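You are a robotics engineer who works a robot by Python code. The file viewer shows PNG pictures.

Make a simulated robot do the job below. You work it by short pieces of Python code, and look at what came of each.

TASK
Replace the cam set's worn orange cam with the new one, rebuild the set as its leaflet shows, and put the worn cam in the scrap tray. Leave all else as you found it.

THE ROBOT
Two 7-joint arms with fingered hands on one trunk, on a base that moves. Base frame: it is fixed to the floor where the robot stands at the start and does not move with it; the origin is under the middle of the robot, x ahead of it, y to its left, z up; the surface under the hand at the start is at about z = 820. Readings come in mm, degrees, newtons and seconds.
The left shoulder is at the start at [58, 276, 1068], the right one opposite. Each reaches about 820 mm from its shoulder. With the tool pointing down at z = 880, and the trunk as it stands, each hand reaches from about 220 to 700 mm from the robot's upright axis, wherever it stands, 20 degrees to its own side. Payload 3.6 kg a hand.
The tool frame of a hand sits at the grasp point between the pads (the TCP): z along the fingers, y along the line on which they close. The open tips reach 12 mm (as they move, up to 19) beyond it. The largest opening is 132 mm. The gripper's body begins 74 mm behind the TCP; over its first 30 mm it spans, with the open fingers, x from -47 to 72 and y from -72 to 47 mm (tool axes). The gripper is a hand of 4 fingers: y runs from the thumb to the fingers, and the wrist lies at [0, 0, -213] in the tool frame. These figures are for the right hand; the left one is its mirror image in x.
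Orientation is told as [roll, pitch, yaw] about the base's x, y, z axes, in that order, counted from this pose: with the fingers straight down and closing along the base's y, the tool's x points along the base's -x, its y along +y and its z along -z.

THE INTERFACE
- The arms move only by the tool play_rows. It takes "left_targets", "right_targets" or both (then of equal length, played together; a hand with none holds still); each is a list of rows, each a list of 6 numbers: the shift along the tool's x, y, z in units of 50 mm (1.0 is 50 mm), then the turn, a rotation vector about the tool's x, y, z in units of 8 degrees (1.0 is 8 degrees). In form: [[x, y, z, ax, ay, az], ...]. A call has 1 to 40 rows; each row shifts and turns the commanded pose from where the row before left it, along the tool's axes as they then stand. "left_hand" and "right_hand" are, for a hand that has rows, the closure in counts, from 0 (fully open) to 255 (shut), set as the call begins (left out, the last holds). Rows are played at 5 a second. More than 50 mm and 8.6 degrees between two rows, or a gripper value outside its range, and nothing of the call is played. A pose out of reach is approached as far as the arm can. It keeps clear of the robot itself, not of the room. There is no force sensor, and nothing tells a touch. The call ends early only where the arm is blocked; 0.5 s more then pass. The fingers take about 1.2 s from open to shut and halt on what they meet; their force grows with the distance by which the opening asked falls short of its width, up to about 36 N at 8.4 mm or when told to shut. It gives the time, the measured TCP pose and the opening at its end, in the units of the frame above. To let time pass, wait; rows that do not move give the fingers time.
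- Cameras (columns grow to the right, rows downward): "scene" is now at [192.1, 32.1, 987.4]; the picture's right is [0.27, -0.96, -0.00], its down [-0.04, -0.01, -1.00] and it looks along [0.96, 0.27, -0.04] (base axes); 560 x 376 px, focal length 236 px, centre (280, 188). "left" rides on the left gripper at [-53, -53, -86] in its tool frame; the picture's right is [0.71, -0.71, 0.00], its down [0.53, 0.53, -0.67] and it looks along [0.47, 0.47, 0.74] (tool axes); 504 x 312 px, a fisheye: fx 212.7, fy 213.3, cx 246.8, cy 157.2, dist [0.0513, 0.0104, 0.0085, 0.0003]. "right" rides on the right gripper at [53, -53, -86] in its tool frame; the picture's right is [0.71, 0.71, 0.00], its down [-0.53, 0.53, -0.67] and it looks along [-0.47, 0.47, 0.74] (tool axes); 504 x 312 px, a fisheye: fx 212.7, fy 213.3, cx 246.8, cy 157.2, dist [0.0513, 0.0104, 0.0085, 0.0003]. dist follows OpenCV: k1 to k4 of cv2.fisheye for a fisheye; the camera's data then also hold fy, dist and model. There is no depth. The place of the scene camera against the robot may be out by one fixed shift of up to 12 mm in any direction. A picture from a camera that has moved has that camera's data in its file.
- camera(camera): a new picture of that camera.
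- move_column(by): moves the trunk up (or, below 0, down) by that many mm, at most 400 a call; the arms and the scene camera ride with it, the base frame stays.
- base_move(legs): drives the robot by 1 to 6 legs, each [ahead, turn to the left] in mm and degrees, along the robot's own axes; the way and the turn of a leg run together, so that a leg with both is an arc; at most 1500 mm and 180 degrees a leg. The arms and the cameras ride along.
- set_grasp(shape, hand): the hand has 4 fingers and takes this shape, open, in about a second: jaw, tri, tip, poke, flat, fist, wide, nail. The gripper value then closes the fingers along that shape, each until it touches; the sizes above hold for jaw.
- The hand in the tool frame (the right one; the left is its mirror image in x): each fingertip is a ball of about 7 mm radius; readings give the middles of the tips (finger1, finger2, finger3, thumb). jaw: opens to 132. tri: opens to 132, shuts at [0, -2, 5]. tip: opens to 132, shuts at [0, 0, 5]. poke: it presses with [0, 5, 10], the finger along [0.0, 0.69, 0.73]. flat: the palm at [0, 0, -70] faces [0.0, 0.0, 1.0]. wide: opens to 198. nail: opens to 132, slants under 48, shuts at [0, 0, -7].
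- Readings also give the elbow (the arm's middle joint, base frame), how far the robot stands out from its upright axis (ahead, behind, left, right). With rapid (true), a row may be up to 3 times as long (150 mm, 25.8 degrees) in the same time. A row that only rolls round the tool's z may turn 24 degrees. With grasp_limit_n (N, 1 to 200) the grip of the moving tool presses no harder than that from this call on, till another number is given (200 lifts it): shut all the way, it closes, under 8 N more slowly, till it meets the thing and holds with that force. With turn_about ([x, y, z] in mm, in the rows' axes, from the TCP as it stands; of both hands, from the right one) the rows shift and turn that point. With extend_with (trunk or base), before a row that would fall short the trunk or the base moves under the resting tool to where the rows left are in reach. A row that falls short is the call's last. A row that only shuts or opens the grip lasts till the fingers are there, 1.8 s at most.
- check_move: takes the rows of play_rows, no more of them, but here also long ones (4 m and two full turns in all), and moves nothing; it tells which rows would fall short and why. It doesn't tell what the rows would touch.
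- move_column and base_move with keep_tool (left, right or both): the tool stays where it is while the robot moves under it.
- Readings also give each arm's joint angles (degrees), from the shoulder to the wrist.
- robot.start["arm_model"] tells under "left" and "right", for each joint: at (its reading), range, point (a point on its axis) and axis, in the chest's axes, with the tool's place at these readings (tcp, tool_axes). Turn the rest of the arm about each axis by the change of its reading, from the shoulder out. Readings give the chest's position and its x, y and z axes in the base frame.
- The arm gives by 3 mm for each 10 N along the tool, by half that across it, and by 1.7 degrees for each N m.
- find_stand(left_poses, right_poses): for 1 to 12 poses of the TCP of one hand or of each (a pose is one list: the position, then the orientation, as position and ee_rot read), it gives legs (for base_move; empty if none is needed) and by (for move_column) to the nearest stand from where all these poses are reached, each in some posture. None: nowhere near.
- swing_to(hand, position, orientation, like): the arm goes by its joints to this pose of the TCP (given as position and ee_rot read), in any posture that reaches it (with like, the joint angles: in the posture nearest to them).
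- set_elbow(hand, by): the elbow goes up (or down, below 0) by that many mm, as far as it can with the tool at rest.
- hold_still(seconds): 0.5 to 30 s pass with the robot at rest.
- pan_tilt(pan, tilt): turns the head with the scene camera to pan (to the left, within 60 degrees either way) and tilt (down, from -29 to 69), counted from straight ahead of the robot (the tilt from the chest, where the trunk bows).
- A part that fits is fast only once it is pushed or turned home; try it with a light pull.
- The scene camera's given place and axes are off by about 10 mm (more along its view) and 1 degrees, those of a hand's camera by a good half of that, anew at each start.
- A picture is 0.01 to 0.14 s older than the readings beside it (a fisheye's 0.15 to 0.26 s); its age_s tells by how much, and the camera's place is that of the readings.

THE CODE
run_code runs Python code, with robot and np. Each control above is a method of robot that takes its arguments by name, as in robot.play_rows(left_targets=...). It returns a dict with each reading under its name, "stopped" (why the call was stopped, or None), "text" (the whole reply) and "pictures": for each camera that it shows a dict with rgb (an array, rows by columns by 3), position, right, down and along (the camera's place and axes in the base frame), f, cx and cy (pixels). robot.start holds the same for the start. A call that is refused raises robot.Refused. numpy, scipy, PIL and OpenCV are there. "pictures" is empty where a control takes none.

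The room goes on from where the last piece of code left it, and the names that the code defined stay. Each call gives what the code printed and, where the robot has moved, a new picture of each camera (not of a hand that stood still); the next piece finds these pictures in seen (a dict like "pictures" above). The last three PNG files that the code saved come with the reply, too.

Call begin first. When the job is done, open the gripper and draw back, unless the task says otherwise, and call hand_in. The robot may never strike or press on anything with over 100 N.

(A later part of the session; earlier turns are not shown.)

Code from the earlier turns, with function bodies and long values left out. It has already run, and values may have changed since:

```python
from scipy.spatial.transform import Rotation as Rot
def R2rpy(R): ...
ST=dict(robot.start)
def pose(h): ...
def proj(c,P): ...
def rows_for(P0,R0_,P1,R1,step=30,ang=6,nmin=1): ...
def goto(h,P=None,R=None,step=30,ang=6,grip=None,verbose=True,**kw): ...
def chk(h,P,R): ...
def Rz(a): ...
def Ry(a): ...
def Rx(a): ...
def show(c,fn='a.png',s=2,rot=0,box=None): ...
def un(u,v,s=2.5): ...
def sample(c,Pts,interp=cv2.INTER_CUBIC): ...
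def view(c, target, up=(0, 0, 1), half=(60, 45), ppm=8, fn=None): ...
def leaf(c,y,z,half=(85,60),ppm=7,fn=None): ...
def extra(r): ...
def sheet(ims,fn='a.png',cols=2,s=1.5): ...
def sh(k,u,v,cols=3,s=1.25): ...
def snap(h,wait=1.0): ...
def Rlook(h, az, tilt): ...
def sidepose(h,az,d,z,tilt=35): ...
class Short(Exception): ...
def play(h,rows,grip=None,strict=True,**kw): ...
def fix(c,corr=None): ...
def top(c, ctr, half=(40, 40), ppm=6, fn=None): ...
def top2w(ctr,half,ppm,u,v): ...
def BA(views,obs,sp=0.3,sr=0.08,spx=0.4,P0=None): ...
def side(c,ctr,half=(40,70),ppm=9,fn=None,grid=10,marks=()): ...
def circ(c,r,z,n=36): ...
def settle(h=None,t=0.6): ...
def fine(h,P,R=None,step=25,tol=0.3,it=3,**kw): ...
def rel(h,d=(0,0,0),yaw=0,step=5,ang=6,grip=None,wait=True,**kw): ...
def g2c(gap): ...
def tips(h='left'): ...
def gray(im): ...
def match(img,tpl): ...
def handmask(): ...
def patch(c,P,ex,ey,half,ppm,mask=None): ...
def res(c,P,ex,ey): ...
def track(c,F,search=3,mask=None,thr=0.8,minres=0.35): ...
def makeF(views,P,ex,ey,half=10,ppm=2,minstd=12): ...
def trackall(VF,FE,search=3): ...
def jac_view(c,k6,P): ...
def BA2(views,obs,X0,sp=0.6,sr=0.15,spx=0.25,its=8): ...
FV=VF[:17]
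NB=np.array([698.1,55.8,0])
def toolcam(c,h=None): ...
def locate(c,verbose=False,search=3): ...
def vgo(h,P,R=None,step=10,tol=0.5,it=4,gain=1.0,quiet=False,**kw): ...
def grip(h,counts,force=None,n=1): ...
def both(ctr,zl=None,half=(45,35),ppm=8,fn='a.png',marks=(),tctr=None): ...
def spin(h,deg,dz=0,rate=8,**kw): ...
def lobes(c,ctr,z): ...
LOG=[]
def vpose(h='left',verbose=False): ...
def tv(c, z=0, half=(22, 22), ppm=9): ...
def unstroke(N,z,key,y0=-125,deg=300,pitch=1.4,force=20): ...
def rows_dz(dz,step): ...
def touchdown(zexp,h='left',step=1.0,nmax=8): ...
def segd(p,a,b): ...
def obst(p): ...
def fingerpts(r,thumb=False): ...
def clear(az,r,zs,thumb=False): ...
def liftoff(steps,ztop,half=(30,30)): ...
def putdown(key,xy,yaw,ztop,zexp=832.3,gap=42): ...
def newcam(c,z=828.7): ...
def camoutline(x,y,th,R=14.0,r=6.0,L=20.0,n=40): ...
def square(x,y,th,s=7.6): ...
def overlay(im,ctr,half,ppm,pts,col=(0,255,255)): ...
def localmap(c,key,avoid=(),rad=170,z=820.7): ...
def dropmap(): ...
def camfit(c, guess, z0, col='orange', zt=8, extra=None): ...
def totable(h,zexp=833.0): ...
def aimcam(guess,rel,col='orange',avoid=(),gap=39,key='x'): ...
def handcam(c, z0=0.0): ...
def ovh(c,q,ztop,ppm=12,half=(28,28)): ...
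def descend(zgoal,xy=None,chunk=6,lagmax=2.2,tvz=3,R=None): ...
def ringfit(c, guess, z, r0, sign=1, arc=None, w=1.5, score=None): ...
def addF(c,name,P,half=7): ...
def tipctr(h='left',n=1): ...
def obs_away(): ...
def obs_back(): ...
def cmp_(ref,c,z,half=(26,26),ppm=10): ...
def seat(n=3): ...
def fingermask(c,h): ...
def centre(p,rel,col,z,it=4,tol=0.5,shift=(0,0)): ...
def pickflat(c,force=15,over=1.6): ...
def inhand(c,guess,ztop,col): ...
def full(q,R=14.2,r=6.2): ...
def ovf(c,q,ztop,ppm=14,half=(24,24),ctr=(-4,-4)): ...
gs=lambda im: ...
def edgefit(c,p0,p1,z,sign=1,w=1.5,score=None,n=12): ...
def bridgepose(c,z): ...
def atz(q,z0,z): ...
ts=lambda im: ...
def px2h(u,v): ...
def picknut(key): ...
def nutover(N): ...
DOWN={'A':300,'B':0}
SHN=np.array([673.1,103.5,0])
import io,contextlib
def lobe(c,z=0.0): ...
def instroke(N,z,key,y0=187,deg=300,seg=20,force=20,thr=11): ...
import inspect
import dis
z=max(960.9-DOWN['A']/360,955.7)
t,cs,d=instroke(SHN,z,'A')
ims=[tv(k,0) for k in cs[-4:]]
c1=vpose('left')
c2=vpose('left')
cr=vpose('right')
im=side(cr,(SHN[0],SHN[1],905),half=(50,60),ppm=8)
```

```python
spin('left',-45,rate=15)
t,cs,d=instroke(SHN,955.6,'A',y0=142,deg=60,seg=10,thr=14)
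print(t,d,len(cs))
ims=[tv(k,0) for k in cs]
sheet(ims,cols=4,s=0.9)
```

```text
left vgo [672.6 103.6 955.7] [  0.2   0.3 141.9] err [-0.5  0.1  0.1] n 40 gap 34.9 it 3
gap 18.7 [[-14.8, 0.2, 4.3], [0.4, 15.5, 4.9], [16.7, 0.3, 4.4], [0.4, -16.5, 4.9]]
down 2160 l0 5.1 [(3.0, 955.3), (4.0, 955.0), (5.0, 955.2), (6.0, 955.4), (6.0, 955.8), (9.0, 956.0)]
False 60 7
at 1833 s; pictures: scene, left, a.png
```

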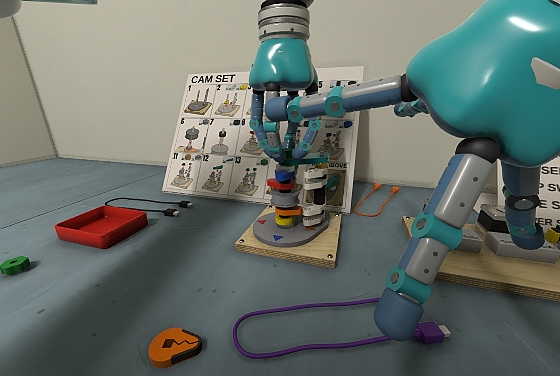

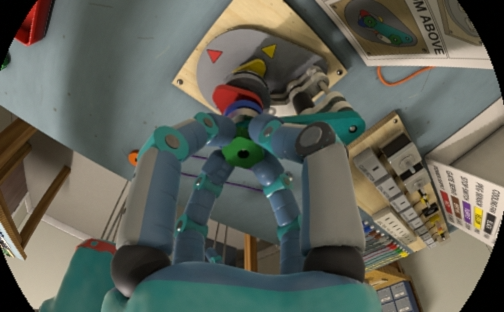

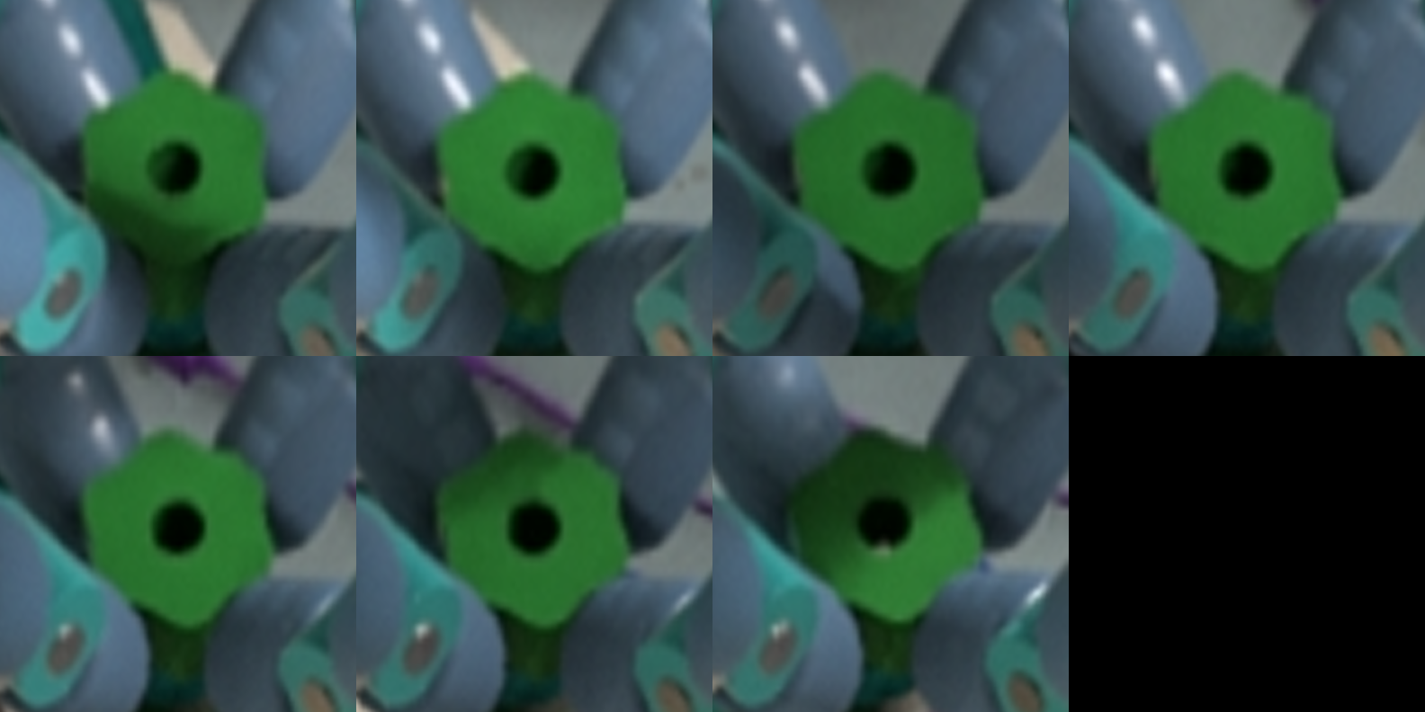

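```python
cs2=[]
q=tipctr('left')
print(q)
out=[]
for i in range(10):
    spin('left',-10,dz=0,rate=7)
    k=vpose('left'); cs2.append(k)
    l=lobe(k)[0]
    out.append((round(float(l)),round(float(k['vP'][2]),1), round(float(R2rpy(k['vR'])[2]),1)))
    DOWN['A']+=10
    if (l-5+30)%60-30>22 : break
print(out, ST['left_finger_gap'])
sheet([tv(k,0) for k in cs2],cols=5,s=0.8)
```

```text
[ 1.2 -0.   0. ]
[(19, 955.9, 72.7), (20, 956.1, 62.7), (21, 957.1, 52.2), (-29, 956.5, 42.6)] 17.5
at 1839 s; pictures: scene, left, a.png
```

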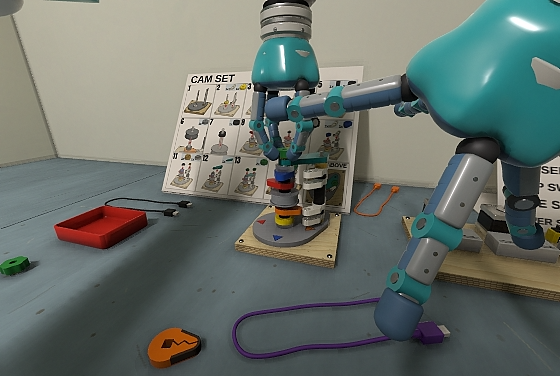

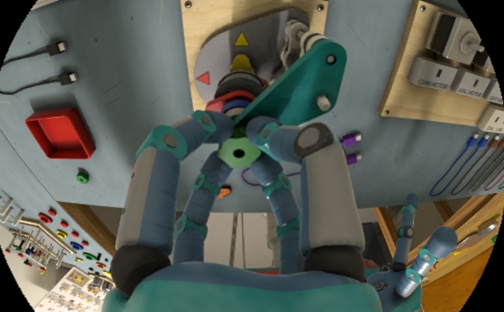

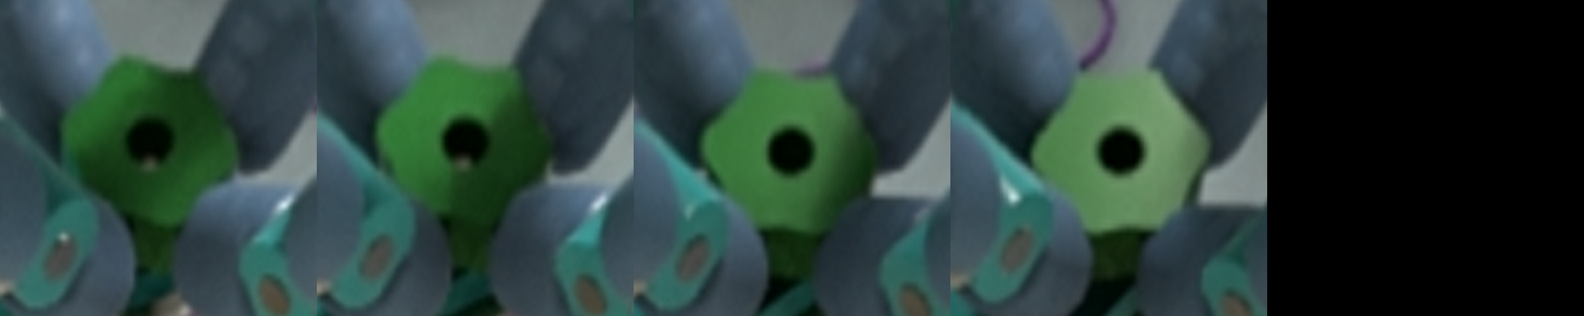

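```python
grip('left',g2c(35))
c1=vpose('left'); print('lobe',lobe(c1), R2rpy(c1['vR']), c1['vP'])
play('left',rows_dz(22,6)); settle()
cr=vpose('right')
im=side(cr,(SHN[0],SHN[1],945),half=(30,20),ppm=14)
print([ (i,f['h'],np.round(f['position'])) for i,f in enumerate(FV)])
sheet([im],cols=1,s=1.2)
```

```text
gap 34.8 [[-24.2, 0.0, 4.6], [-0.7, 23.8, 5.4], [23.6, 0.2, 5.6], [-0.4, -23.7, 4.3]]
lobe (np.float64(-24.778427538555434), np.float64(0.7077694239685174), array([-0.1,  0.4])) [ 0.   0.5 42.2] [673.6 103.1 955.4]
[(0, 'left', array([ 737.,  151., 1121.])), (1, 'left', array([ 766.,  101., 1110.])), (2, 'left', array([ 753.,   43., 1129.])), (3, 'left', array([ 695.,    2., 1110.])), (4, 'left', array([ 624.,   24., 1131.])), (5, 'left', array([ 593.,   78., 1109.])), (6, 'left', array([473.,  99., 974.])), (7, 'left', array([534., 249., 944.])), (8, 'left', array([658., 306., 945.])), (9, 'right', array([ 575.,   70., 1119.])), (10, 'right', array([ 583.,   45., 1118.])), (11, 'right', array([ 590.,   33., 1118.])), (12, 'right', array([ 639.,  -51., 1114.])), (13, 'right', array([ 714.,  -25., 1125.])), (14, 'right', array([ 750.,   30., 1115.])), (15, 'right', array([507., -65., 967.])), (16, 'right', array([ 588., -129.,  971.]))]
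at 1844 s; pictures: scene, left, a.png
```

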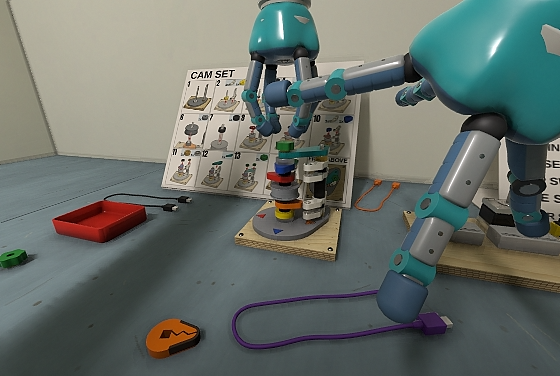

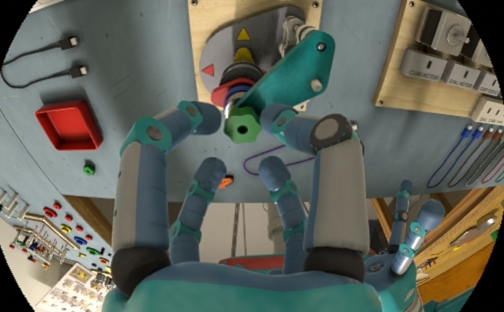

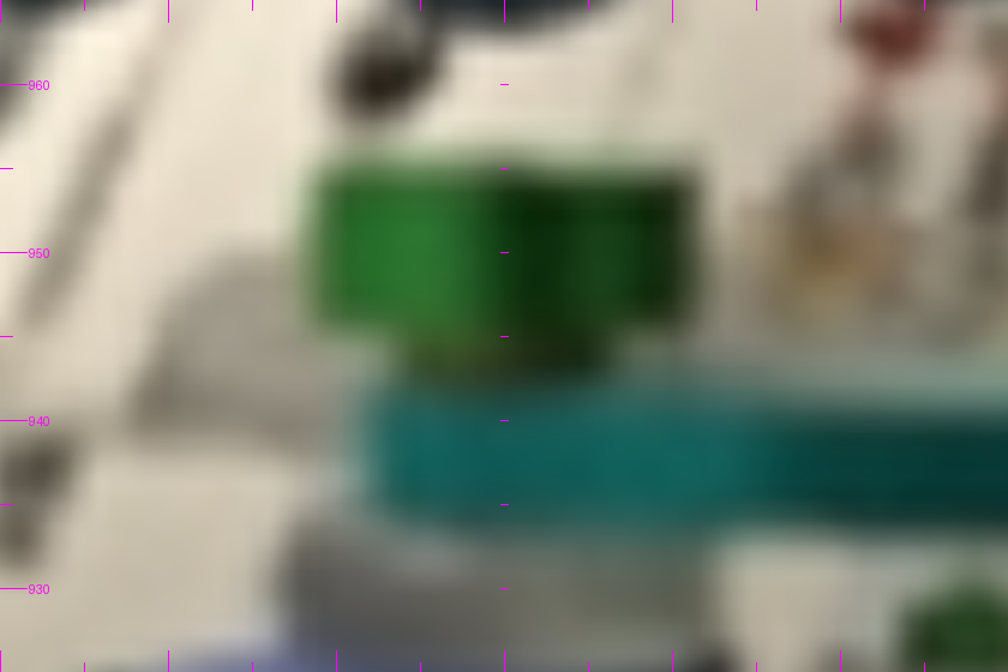

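```python
spin('left',93,rate=15)
vgo('left',(SHN[0],SHN[1],964),(0,0,135),step=5,it=2)
t,cs,d=instroke(SHN,955.8,'A',y0=135,deg=50,seg=10,thr=18)
print(t,d,len(cs))
ims=[tv(k,0) for k in cs]
grip('left',g2c(35))
c1=vpose('left'); print('lobe',lobe(c1), R2rpy(c1['vR']), c1['vP']); ims.append(tv(c1,0))
sheet(ims,cols=4,s=0.9)
```

```text
left vgo [672.7 103.  963.8] [  0.1  -0.  135. ] err [-0.4 -0.5 -0.2] n 37 gap 34.8 it 2
left vgo [673.2 104.3 955.7] [  0.2  -0.1 135.5] err [ 0.1  0.8 -0.1] n 36 gap 34.8 it 3
gap 18.8 [[-14.4, 0.2, 5.2], [0.5, 16.5, 5.1], [16.2, 0.2, 4.7], [-0.3, -14.8, 5.3]]
down 2230 l0 6.2 [(7.0, 955.4), (14.0, 955.4), (22.0, 955.4)]
True 30 4
gap 35.2 [[-25.2, -0.3, 5.0], [-0.3, 23.6, 5.2], [24.2, -0.2, 6.2], [0.2, -25.3, 5.2]]
lobe (np.float64(27.252781652458253), np.float64(0.7942023583500317), array([0.3, 0.7])) [ -0.    0.4 105.2] [674.1 103.7 955.9]
at 1866 s; pictures: scene, left, a.png
```

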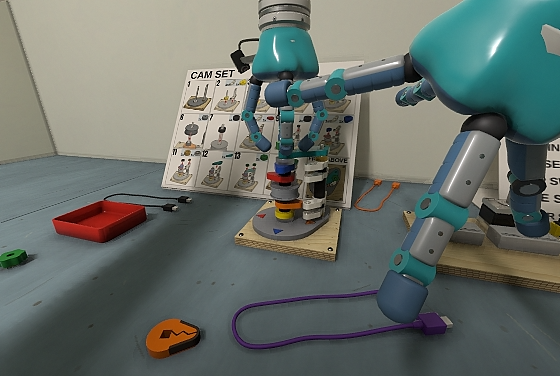

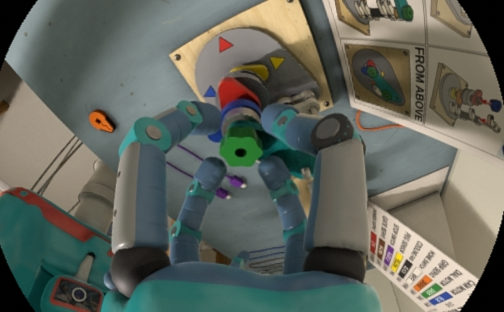

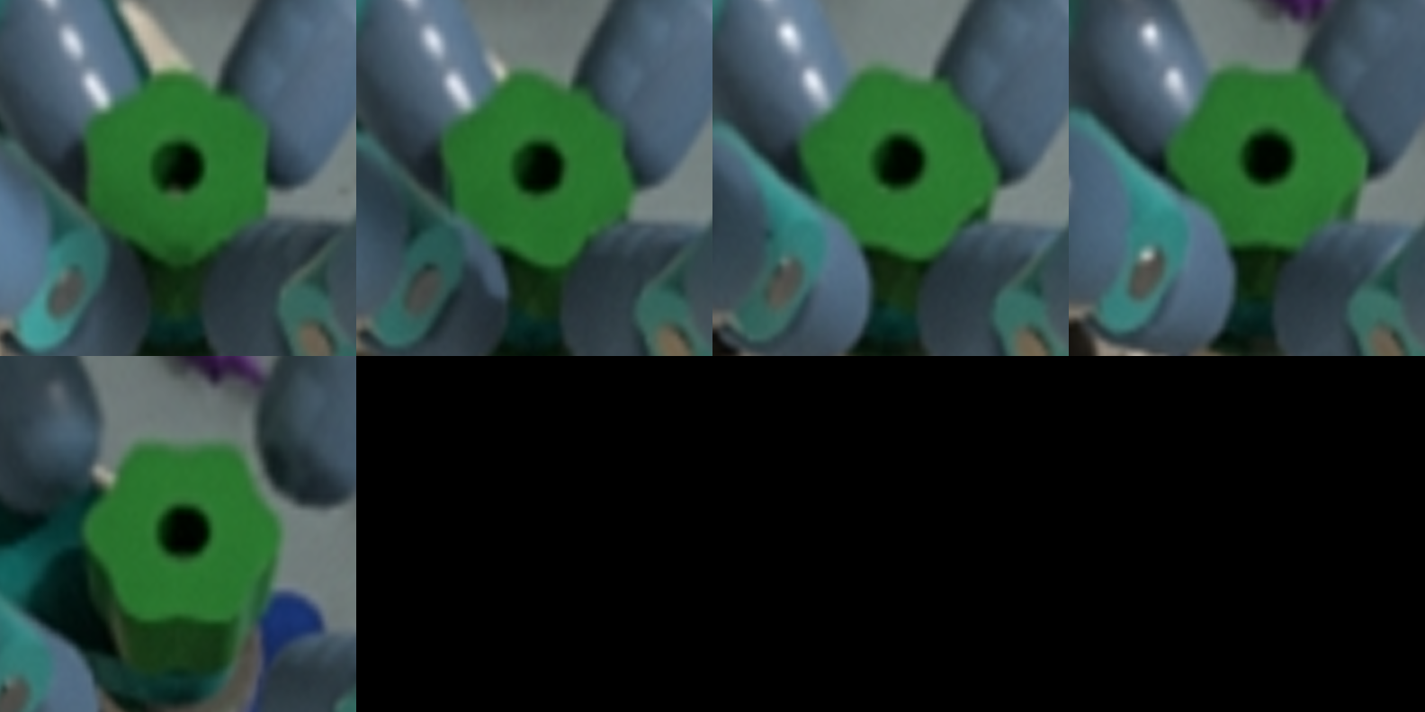

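```python
play('left',rows_dz(35,7)); settle()
print(pose('left')[0],R2rpy(pose('left')[1]),ST['left_joint angles'])
spin('left',-195,rate=15)
print(pose('left')[0],R2rpy(pose('left')[1]),ST['left_joint angles'])
obs_away()
c,q=picknut('nutB')
print(q)
```

```text
[672.3 103.7 990.1] [  0.    0.4 105.2] [93.5, 35.8, -64.6, 76.6, -86.4, 99.9, 75.9]
[673.7 105.4 990.5] [ -0.3  -0.3 -89.4] [92.6, 35.1, -62.8, 75.7, -87.6, 101.3, -119.3]
ring [520.52, 408.42] r 3.07 n 60 rms 0.09
ring [520.52, 408.42] r 3.07 n 60 rms 0.09
  off [ 2.6  1.6 -8.4]
ring [519.53, 408.13] r 3.16 n 60 rms 0.09
ring [519.53, 408.13] r 3.16 n 60 rms 0.09
  off [-0.4 -0.5 -6.5]
ring [519.83, 409.27] r 3.20 n 60 rms 0.08
ring [519.83, 409.27] r 3.20 n 60 rms 0.08
  off [ 0.   0.3 -0.8]
[519.7 407.9 832.9] [519.7 408.8 832.7]
gap 19.2 [[-14.5, 0.2, 3.7], [-0.6, 18.5, 4.4], [17.6, -0.4, 4.0], [0.3, -12.3, 4.4]]
ring [-1.62, 3.87] r 3.07 n 60 rms 0.14
ring [-1.62, 3.87] r 3.07 n 60 rms 0.14
[-1.6  3.9]
at 1893 s; pictures: scene, right, left, a.png
```

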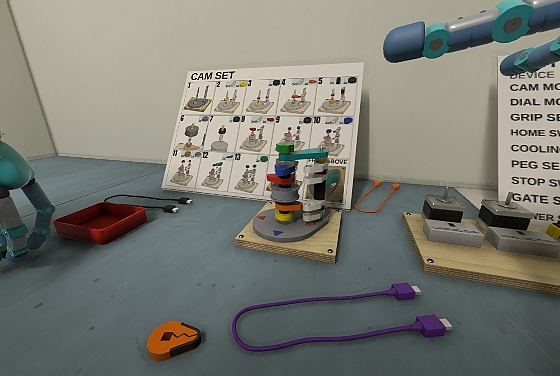

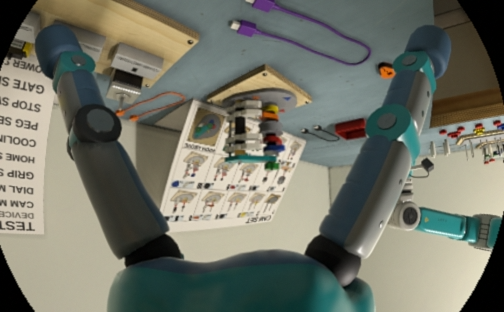

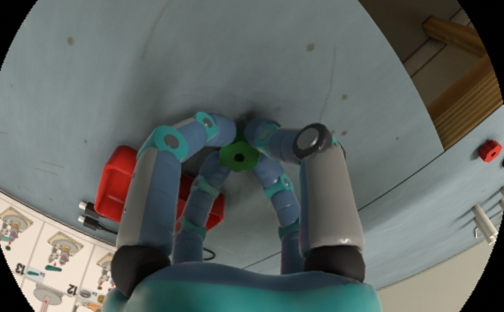

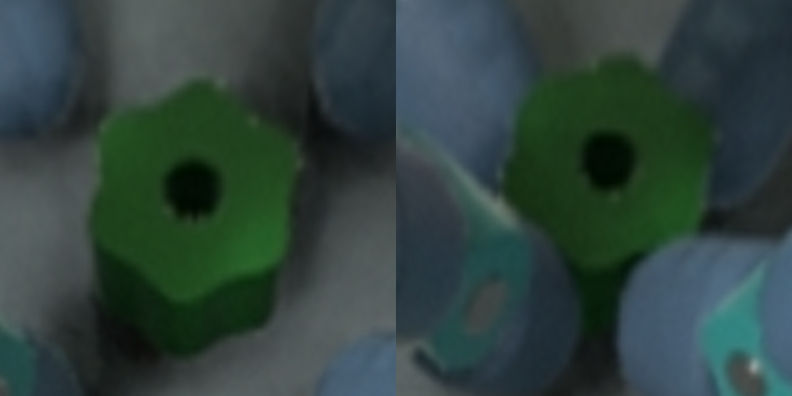

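```python
def nutq(c):
    with contextlib.redirect_stdout(io.StringIO()):
        hc=handcam(c)
        r=ringfit(hc,(0,0),0,3.3,w=3,score=gs)
        r=ringfit(hc,r[:2] if not isinstance(r,tuple) else r[0],0,3.3,w=1.3,score=gs)
    return r
grip('left',g2c(33))
c=vpose('left'); 
r=ringfit(handcam(c),q,0,3.3,w=3,score=gs); print(r, c['vP'], ST['left_position'])
sheet([tv(c,0)],cols=1,s=1)
```

```text
gap 32.1 [[-23.4, 0.1, 3.9], [-0.5, 24.5, 5.1], [22.9, -0.5, 5.6], [-0.4, -23.3, 6.3]]
ring [1.13, 1.2] r 4.33 n 30 rms 0.50
(array([1.1, 1.2]), np.float64(4.3336237497912355)) [519.9 409.2 845.2] [521.3, 409.7, 844.4]
at 1895 s; pictures: scene, left, a.png
```

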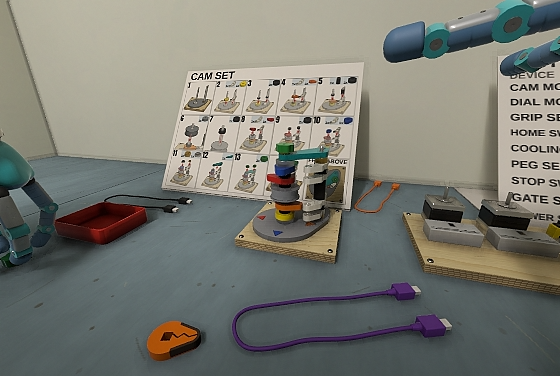

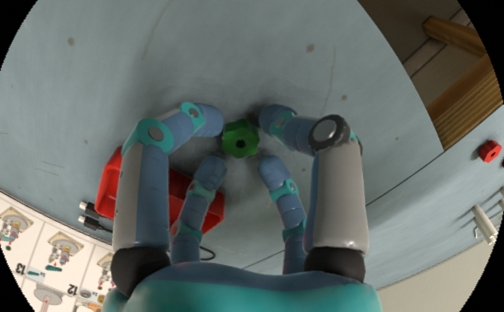

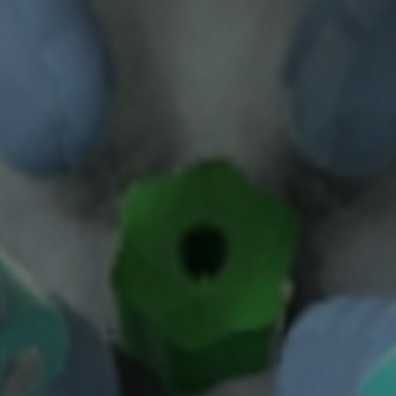

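```python
grip('left',g2c(44))
c=vpose('left')
r=ringfit(c,(520,411),833.2,3.3,w=3,score=gs); r=ringfit(c,r[0],833.2,3.3,w=1.3,score=gs)
print(r,c['vP'],R2rpy(c['vR']))
sheet([top(c,(r[0][0],r[0][1],833.2),half=(25,25),ppm=12), tv(c,12,half=(25,25),ppm=12)],cols=2,s=1)
```

```text
gap 42.3 [[-29.4, 0.3, 4.9], [-0.6, 28.8, 4.8], [27.8, 0.2, 6.2], [-1.0, -28.2, 4.9]]
ring [523.35, 410.35] r 3.13 n 60 rms 0.13
ring [523.35, 410.35] r 3.14 n 60 rms 0.13
(array([523.3, 410.4]), np.float64(3.1352562073825236)) [519.9 409.2 845.2] [  -0.3    0.3 -100.4]
at 1896 s; pictures: scene, left, a.png
```

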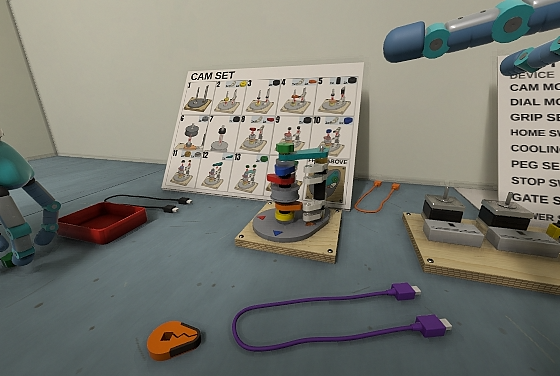

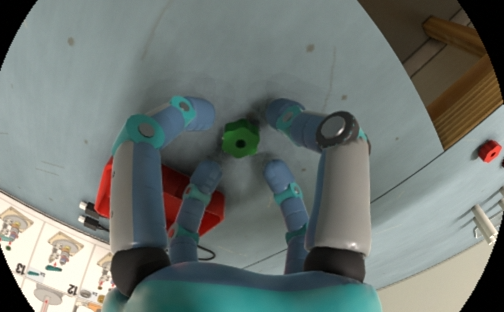

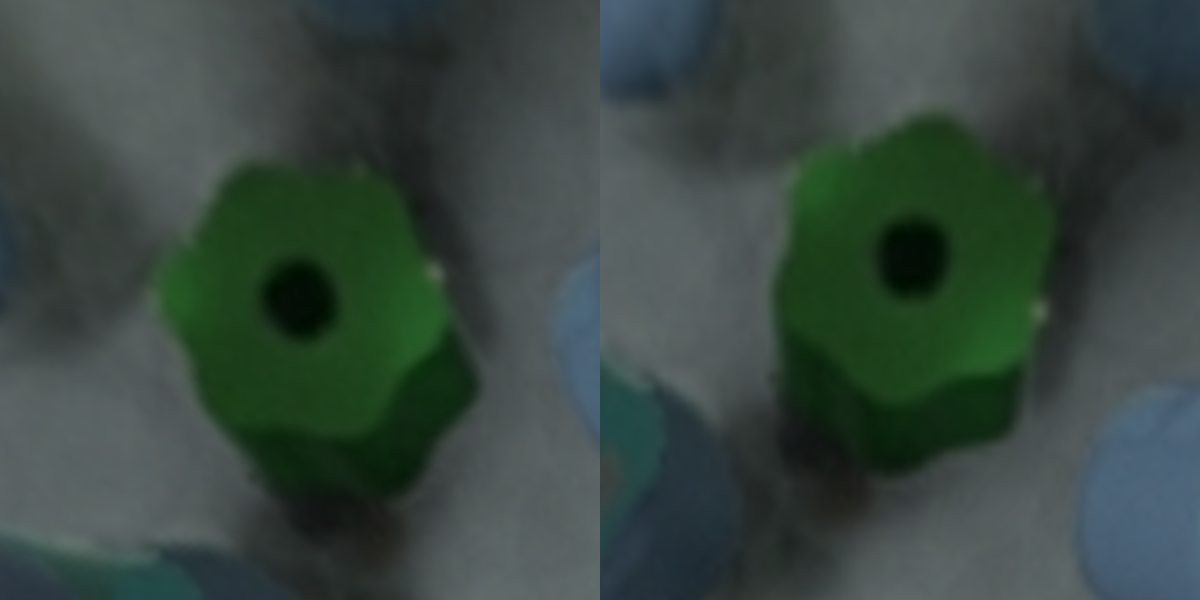

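```python
nb=np.array(r[0])
vgo('left',(nb[0],nb[1],842),(0,0,-50),step=4,it=2,tol=0.7)
for z in (838,833.6):
    c=vpose('left')
    r=ringfit(c,nb,833.2,3.3,w=1.3,score=gs); nb=np.array(r[0])
    vgo('left',(nb[0],nb[1],z),(0,0,-50),step=3,it=3,tol=0.5)
c=vpose('left'); print(lobe(c,z=c['vP'][2]-833.2), c['vP'], nb)
sheet([tv(c,0)],cols=1,s=1)
```

```text
left vgo [523.8 409.2 841.9] [ -0.1  -0.  -50.1] err [ 0.5 -1.2 -0.1] n 0 gap 42.3 it 2
ring [524.44, 410.3] r 3.14 n 60 rms 0.09
left vgo [524.6 410.  839.1] [ -0.1   0.  -50.1] err [ 0.2 -0.3  1.1] n 0 gap 42.3 it 3
ring [523.92, 410.3] r 3.13 n 60 rms 0.04
left vgo [523.6 409.2 832.2] [  0.1  -0.  -50.2] err [-0.3 -1.1 -1.4] n 0 gap 42.6 it 3
(np.float64(-1.6367389339425813), np.float64(0.7723511374944388), array([-0.6,  1.6])) [523.6 409.2 832.2] [523.9 410.3]
at 1910 s; pictures: scene, left, a.png
```

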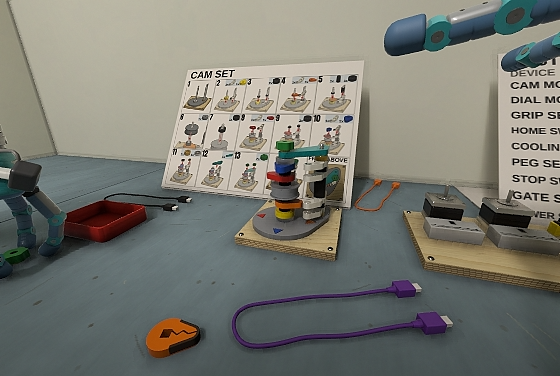

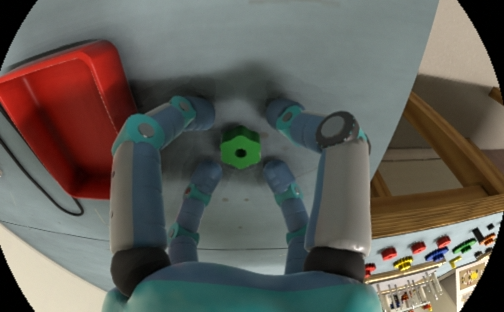

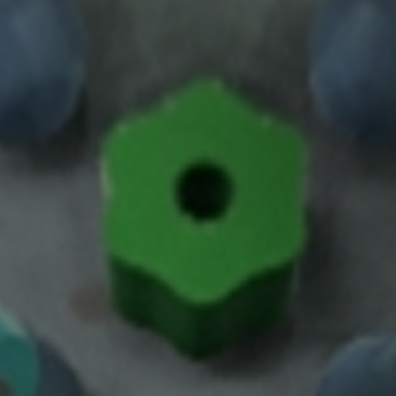

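```python
play('left',rows_dz(1.2,1.2)); settle()
grip('left',g2c(28))
c0=vpose('left'); print(c0['vP'])
grip('left',255,20)
c=vpose('left')
r=ringfit(handcam(c),(0,0),0.0,3.3,w=3,score=gs); r=ringfit(handcam(c),r[0],0.0,3.3,w=1.3,score=gs)
print(r, tipctr('left'), c['vP'])
sheet([tv(c0,0),tv(c,0)],cols=2,s=1)
```

```text
gap 26.7 [[-21.1, -0.3, 4.8], [0.4, 20.6, 4.2], [21.0, 1.2, 5.4], [0.4, -21.1, 5.8]]
[522.9 409.9 836. ]
gap 19.5 [[-14.6, -0.2, 5.2], [0.1, 15.6, 5.7], [16.4, -0.1, 3.8], [0.1, -15.0, 4.2]]
ring [-0.4, 1.13] r 3.11 n 60 rms 0.08
ring [-0.4, 1.13] r 3.11 n 60 rms 0.08
(array([-0.4,  1.1]), np.float64(3.111347322423482)) [0.9 0.3 0. ] [522.9 409.9 835.9]
at 1916 s; pictures: scene, left, a.png
```

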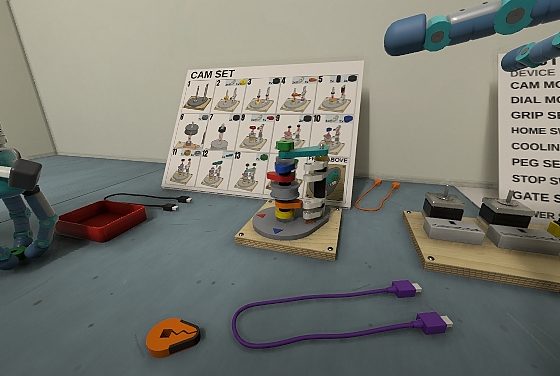

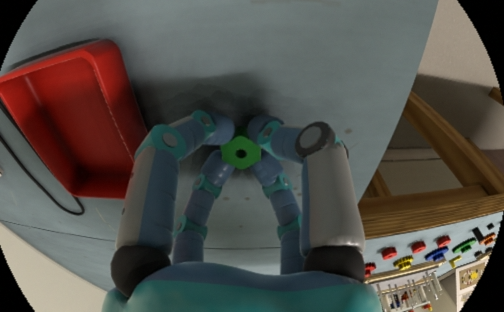

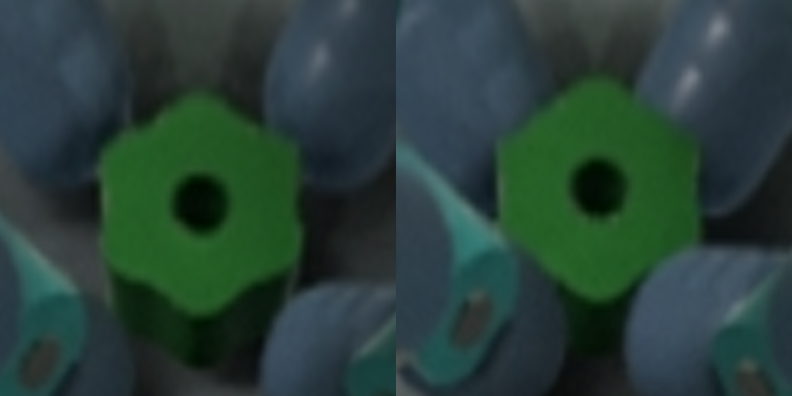

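```python
c,q=nutover(NB)
print(q, c['vP'])
```

```text
left vgo [699.   55.8 969.8] [  -0.2    0.1 -172.8] err [ 0.9  0.  -0.2] n 49 gap 19.9 it 2
ring [-0.05, 1.28] r 3.32 n 60 rms 0.08
ring [-0.05, 1.28] r 3.32 n 60 rms 0.08
tips centre (hand axes) [[-0.2  0.9]] [97.0, 25.1, -70.5, 61.0, -86.3, 95.6, 153.0]
[-0.1  1.3] [699.   55.8 969.8]
at 1934 s; pictures: scene, right, left, a.png
```

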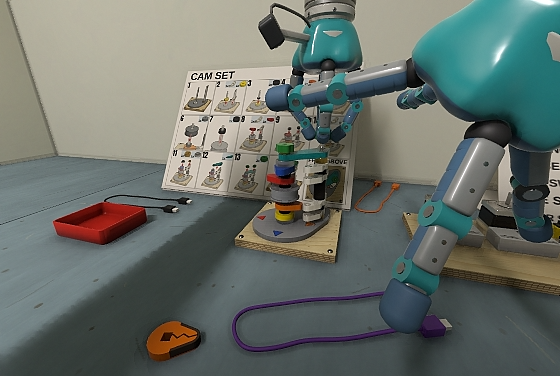

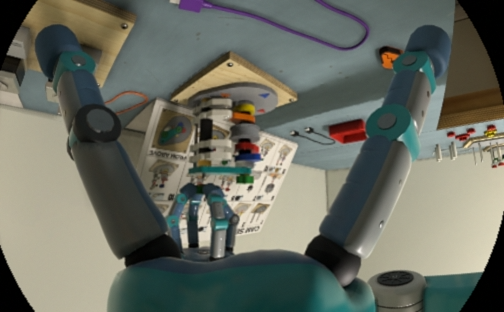

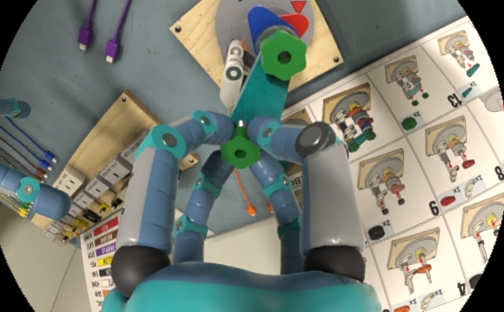

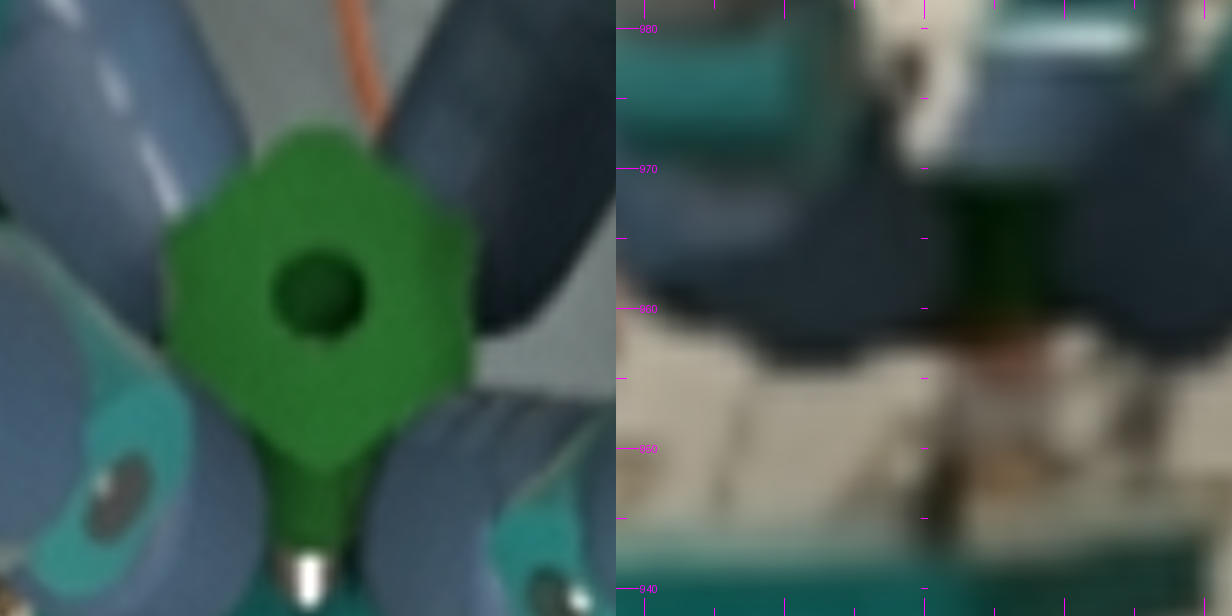

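```python
q=np.array([-0.15,1.25])
a=np.radians(187); Rz=np.array([[np.cos(a),-np.sin(a)],[np.sin(a),np.cos(a)]])
xy=np.array([698.3,55.8])-Rz@q
print(xy)
vgo('left',(xy[0],xy[1],964.5),(0,0,187),step=3,it=4,tol=0.4)
c0=vpose('left')
res=descend(957,xy,chunk=1.2,lagmax=1.7)
c=vpose('left'); cr=vpose('right')
print(c['vP'],R2rpy(c['vR']),ST['left_finger_gap'])
r=ringfit(handcam(c),q,0.0,3.3,w=1.3,score=gs)
sheet([tv(c0,0,ppm=12),tv(c,0,ppm=12),side(cr,(NB[0],NB[1],955),half=(22,22),ppm=12)],cols=3,s=1)
```

```text
[698.  57.]
left vgo [697.9  56.9 964.7] [   0.3    0.1 -172.9] err [-0.1 -0.1  0.2] n 49 gap 19.6 it 2
RESISTS
[([698.0, 56.4, 963.7], 0.2), ([698.0, 56.0, 961.9], 0.0), ([698.3, 56.6, 960.6], 0.0), ([697.9, 56.9, 959.2], 0.0), ([697.9, 56.9, 959.2], 1.2), ([697.9, 56.9, 959.0], 2.2)]
Traceback (most recent call last):
  File "code143", line 9, in <module>
    c=vpose('left'); cr=vpose('right')
  File "code40", line 5, in vpose
    c=locate(snap(h,0),verbose); LOG.append(c); return c
  File "code35", line 32, in locate
    raw=c; cf=fix(c); o=[(F['P'],track(cf,F,search,None,0.85)) for F in FE.values()]; o=[(P,t[0]) for P,t in o if t]
                                 ~~~~~^^^^^^^^^^^^^^^^^^^^^^^
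  File "code31", line 21, in track
    if d@c['along']<0.3*np.linalg.norm(d) or res(c,P,ex,ey)<minres: return None
                                             ~~~^^^^^^^^^^^
TypeError: 'tuple' object is not callable
at 1947 s; pictures: scene, left
```

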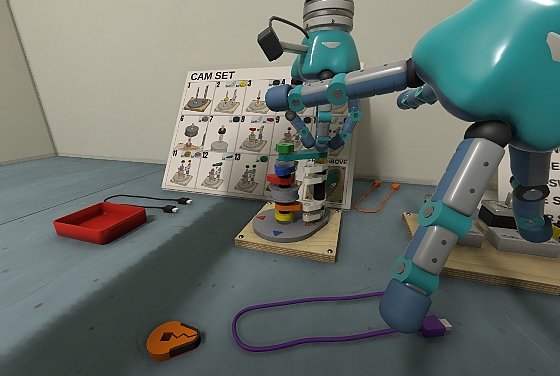

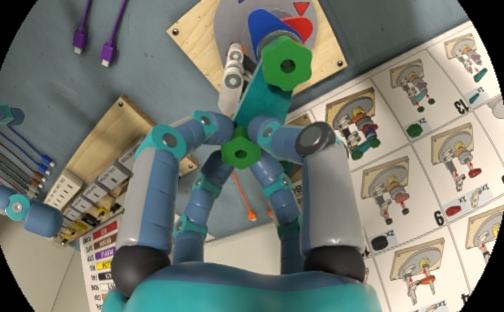

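```python
import types
mine={'z','t','cs','d','ims','cr','im','c1','c2','q','out','k','l','cs2','r','nb','c0','a','Rz','xy','f','fn','i','dis','nutq','res','c'}
def gl(code):
    s=set(ins.argval for ins in dis.get_instructions(code) if ins.opname=='LOAD_GLOBAL')
    for k_ in code.co_consts:
        if hasattr(k_,'co_code'): s|=gl(k_)
    return s
for name_,v_ in list(globals().items()):
    if isinstance(v_,types.FunctionType) and v_.__code__.co_filename.startswith('code'):
        u_=gl(v_.__code__)&mine
        if u_: print(name_,u_)
def _J(c,P,ex,ey):
    P=np.array(P,float)
    p=np.array([proj(c,P),proj(c,P+np.array(ex)),proj(c,P+np.array(ey))]).reshape(3,2)
    return np.linalg.svd(p[1:]-p[0],compute_uv=False)
cands={'min':lambda c,P,ex,ey:_J(c,P,ex,ey)[1],'det':lambda c,P,ex,ey:np.sqrt(np.prod(_J(c,P,ex,ey)))}
for L_ in (LOG[-1],LOG[-30],[x for x in LOG if x['h']=='right'][-1]):
    rawc=dict(L_); rawc.update(L_['raw'])
    for nm,fun in cands.items():
        res=fun
        o_=locate(dict(rawc),False)
        print(nm,o_['n'],o_['vP'],'orig',L_['n'],L_['vP'])
```

```text
Rlook {'Rz'}
rel {'Rz'}
track {'res'}
makeF {'res'}
camoutline {'Rz'}
square {'Rz'}
localmap {'res'}
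bridgepose {'Rz'}
gl {'dis'}
min 46 [697.9  56.9 959. ] orig 46 [697.9  56.9 959. ]
det 46 [697.9  56.9 959. ] orig 46 [697.9  56.9 959. ]
min 0 [523.8 409.2 841.9] orig 0 [523.8 409.2 841.9]
det 0 [523.8 409.2 841.9] orig 0 [523.8 409.2 841.9]
min 13 [553.   -4.6 948.5] orig 13 [553.   -4.6 948.5]
det 16 [553.   -4.6 948.5] orig 13 [553.   -4.6 948.5]
at 1947 s; pictures: none, as the robot has not moved
```

```python
res=cands['min']
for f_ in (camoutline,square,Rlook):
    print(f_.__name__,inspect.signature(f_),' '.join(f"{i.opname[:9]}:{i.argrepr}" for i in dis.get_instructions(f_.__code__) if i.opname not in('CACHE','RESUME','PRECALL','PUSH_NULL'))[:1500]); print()
```

```text
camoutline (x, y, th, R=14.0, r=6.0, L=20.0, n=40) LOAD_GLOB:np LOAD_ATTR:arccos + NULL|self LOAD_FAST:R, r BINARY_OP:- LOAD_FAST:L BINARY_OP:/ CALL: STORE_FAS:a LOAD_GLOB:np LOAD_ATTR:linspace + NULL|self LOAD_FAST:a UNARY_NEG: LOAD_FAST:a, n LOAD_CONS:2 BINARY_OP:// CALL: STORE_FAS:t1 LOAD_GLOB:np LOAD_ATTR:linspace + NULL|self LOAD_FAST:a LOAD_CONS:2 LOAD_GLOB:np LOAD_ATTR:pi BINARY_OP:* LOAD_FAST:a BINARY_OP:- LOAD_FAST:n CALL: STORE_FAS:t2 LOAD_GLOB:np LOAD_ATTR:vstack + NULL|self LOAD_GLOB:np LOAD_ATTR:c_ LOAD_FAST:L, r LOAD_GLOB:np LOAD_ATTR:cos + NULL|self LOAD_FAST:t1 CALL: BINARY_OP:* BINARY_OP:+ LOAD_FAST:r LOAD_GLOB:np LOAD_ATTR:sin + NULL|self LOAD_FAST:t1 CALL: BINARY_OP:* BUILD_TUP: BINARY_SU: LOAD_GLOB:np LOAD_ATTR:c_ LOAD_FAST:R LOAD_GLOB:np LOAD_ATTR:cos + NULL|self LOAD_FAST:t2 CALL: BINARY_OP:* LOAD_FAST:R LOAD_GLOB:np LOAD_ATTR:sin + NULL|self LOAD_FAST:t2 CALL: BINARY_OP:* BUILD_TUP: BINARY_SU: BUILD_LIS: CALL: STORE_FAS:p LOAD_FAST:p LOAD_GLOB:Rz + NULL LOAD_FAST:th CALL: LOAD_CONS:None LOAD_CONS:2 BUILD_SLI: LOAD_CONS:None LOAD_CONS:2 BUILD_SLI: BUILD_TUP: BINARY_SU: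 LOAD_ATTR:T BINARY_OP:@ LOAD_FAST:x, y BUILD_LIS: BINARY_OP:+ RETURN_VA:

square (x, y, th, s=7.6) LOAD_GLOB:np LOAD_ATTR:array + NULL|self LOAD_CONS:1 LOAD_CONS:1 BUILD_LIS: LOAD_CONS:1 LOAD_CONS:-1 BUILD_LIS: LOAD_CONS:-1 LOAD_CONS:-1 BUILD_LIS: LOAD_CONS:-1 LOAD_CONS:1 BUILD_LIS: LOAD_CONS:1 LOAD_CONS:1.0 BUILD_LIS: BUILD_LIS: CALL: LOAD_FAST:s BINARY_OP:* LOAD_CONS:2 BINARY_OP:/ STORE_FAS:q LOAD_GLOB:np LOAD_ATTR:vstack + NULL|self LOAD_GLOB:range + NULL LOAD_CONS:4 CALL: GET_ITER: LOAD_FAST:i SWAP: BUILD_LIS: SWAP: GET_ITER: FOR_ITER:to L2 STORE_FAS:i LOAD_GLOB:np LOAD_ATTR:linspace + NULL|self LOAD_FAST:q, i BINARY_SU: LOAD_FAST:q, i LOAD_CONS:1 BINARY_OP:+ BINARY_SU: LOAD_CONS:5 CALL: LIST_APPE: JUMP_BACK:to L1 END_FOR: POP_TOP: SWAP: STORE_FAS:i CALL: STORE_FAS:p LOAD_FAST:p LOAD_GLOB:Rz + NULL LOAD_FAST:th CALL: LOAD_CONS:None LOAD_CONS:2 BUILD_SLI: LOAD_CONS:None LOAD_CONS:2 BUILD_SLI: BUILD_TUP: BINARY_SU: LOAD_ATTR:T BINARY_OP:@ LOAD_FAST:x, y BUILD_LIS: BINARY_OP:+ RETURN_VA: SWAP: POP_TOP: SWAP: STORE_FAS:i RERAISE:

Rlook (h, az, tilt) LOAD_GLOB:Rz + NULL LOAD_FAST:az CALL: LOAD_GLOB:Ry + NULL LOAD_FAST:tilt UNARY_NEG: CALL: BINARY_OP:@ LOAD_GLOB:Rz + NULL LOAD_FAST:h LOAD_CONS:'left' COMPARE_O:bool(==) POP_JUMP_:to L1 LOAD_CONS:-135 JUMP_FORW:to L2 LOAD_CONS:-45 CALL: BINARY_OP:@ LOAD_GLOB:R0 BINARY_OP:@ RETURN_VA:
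at 1947 s; pictures: none, as the robot has not moved
```

```python
Rz=lambda a_: Rot.from_euler('z',a_,degrees=True).as_matrix()
print(np.round(Ry(30),3))
c=vpose('left'); cr=vpose('right')
print(c['vP'],R2rpy(c['vR']),ST['left_finger_gap'])
r=ringfit(handcam(c),q,0.0,3.3,w=1.3,score=gs)
print(tipctr('left'))
sheet([tv(c0,0,ppm=12),tv(c,0,ppm=12),side(cr,(NB[0],NB[1],955),half=(22,22),ppm=12)],cols=3,s=1)
```

```text
[[ 0.9  0.   0.5]
 [ 0.   1.   0. ]
 [-0.5  0.   0.9]]
[697.9  56.9 959. ] [  -0.    0. -173.] 19.9
ring [-0.57, 1.47] r 3.31 n 60 rms 0.08
[0.5 1.  0. ]
at 1947 s; pictures: a.png
```

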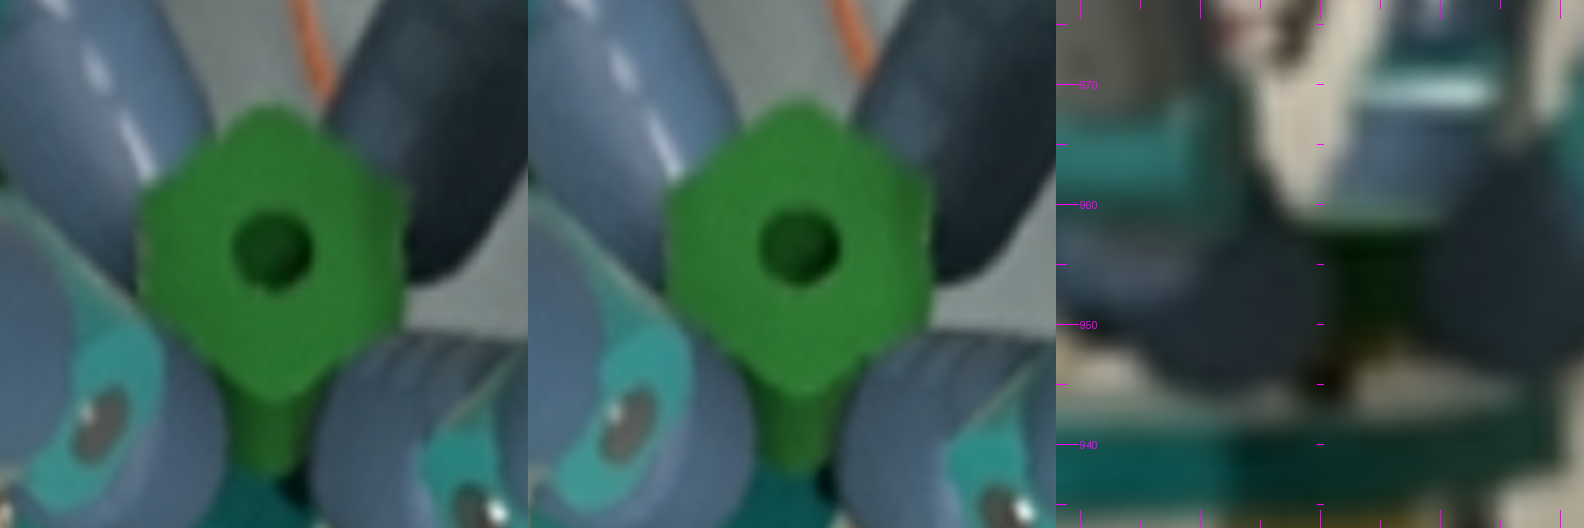

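```python
qq=np.array([-0.3,1.2])
spin('left',-300,dz=-0.7,rate=8,turn_about=[-qq[0],qq[1],0])
DOWN['B']+=300
c1=vpose('left'); print(c1['vP'],R2rpy(c1['vR']),lobe(c1))
play('left',rows_dz(5,1.5)); settle()
c2=vpose('left'); print(c2['vP'],R2rpy(c2['vR']),lobe(c2),ST['left_finger_gap'])
cr=vpose('right')
sheet([tv(c1,0,ppm=12),tv(c2,0,ppm=12),side(cr,(NB[0],NB[1],955),half=(22,22),ppm=12)],cols=3,s=1)
```

```text
[696.9  55.7 958.2] [   0.3    0.1 -113.1] (np.float64(-2.1386490195057632), np.float64(0.335123359799408), array([-0.8,  1.5]))
[697.1  55.7 958.8] [   0.2    0.1 -113. ] (np.float64(-3.020606731321294), np.float64(0.30918343154546757), array([-0.1,  0.6])) 19.9
at 1957 s; pictures: scene, left, a.png
```

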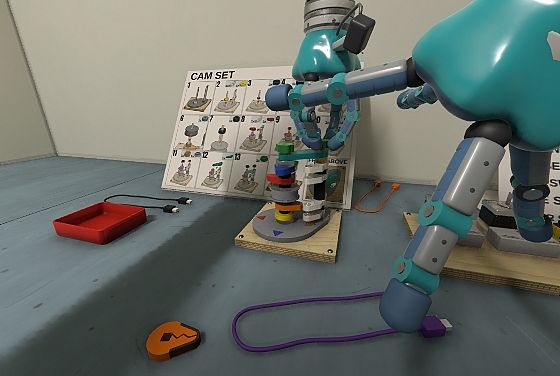

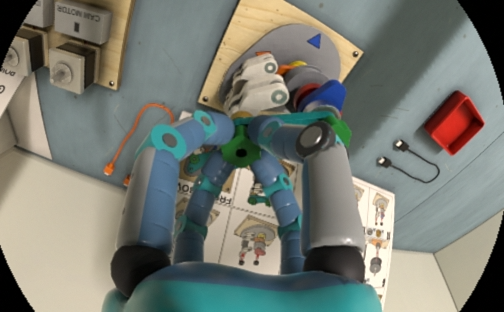

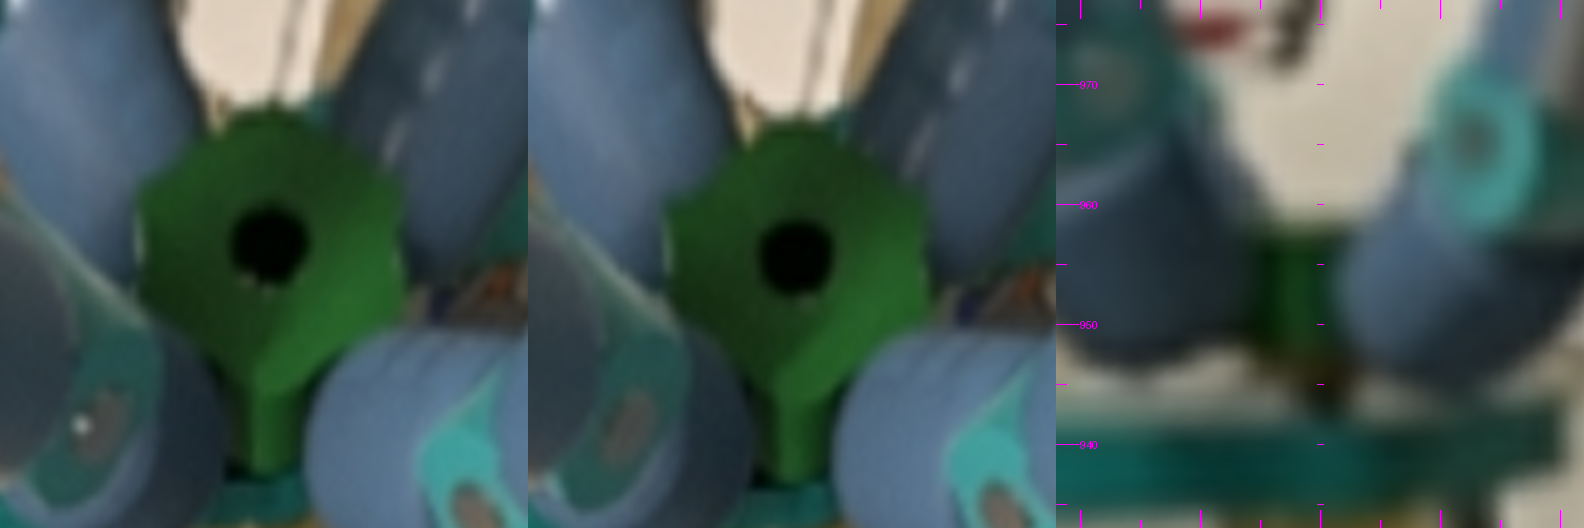

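```python
play('left',rows_dz(-2.3,1.2)); settle()
grip('left',g2c(35)); spin('left',300,rate=20)
NBN=(698.3,55.8)
for n_ in range(2):
    z=max(959.4-DOWN['B']/360,955.7)
    t,cs,d=instroke(NBN,z,'B')
    grip('left',g2c(35)); spin('left',d,rate=20)
    if t: break
cr=vpose('right')
sheet([tv(k,0) for k in cs[::3]]+[side(cr,(NB[0],NB[1],952),half=(22,22),ppm=9)],cols=4,s=0.9)
```

```text
gap 35.3 [[-24.0, 0.0, 6.7], [0.1, 24.5, 6.3], [24.3, -0.7, 5.5], [0.2, -24.5, 4.5]]
Traceback (most recent call last):
  File "code148", line 7, in <module>
    t,cs,d=instroke(NBN,z,'B')
           ~~~~~~~~^^^^^^^^^^^
  File "code126", line 3, in instroke
    vgo('left',N+[0,0,z],[0,0,y0],step=5,tol=0.5,it=3)
               ~^~~~~~~~
TypeError: can only concatenate tuple (not "list") to tuple
at 1966 s; pictures: scene, left
```

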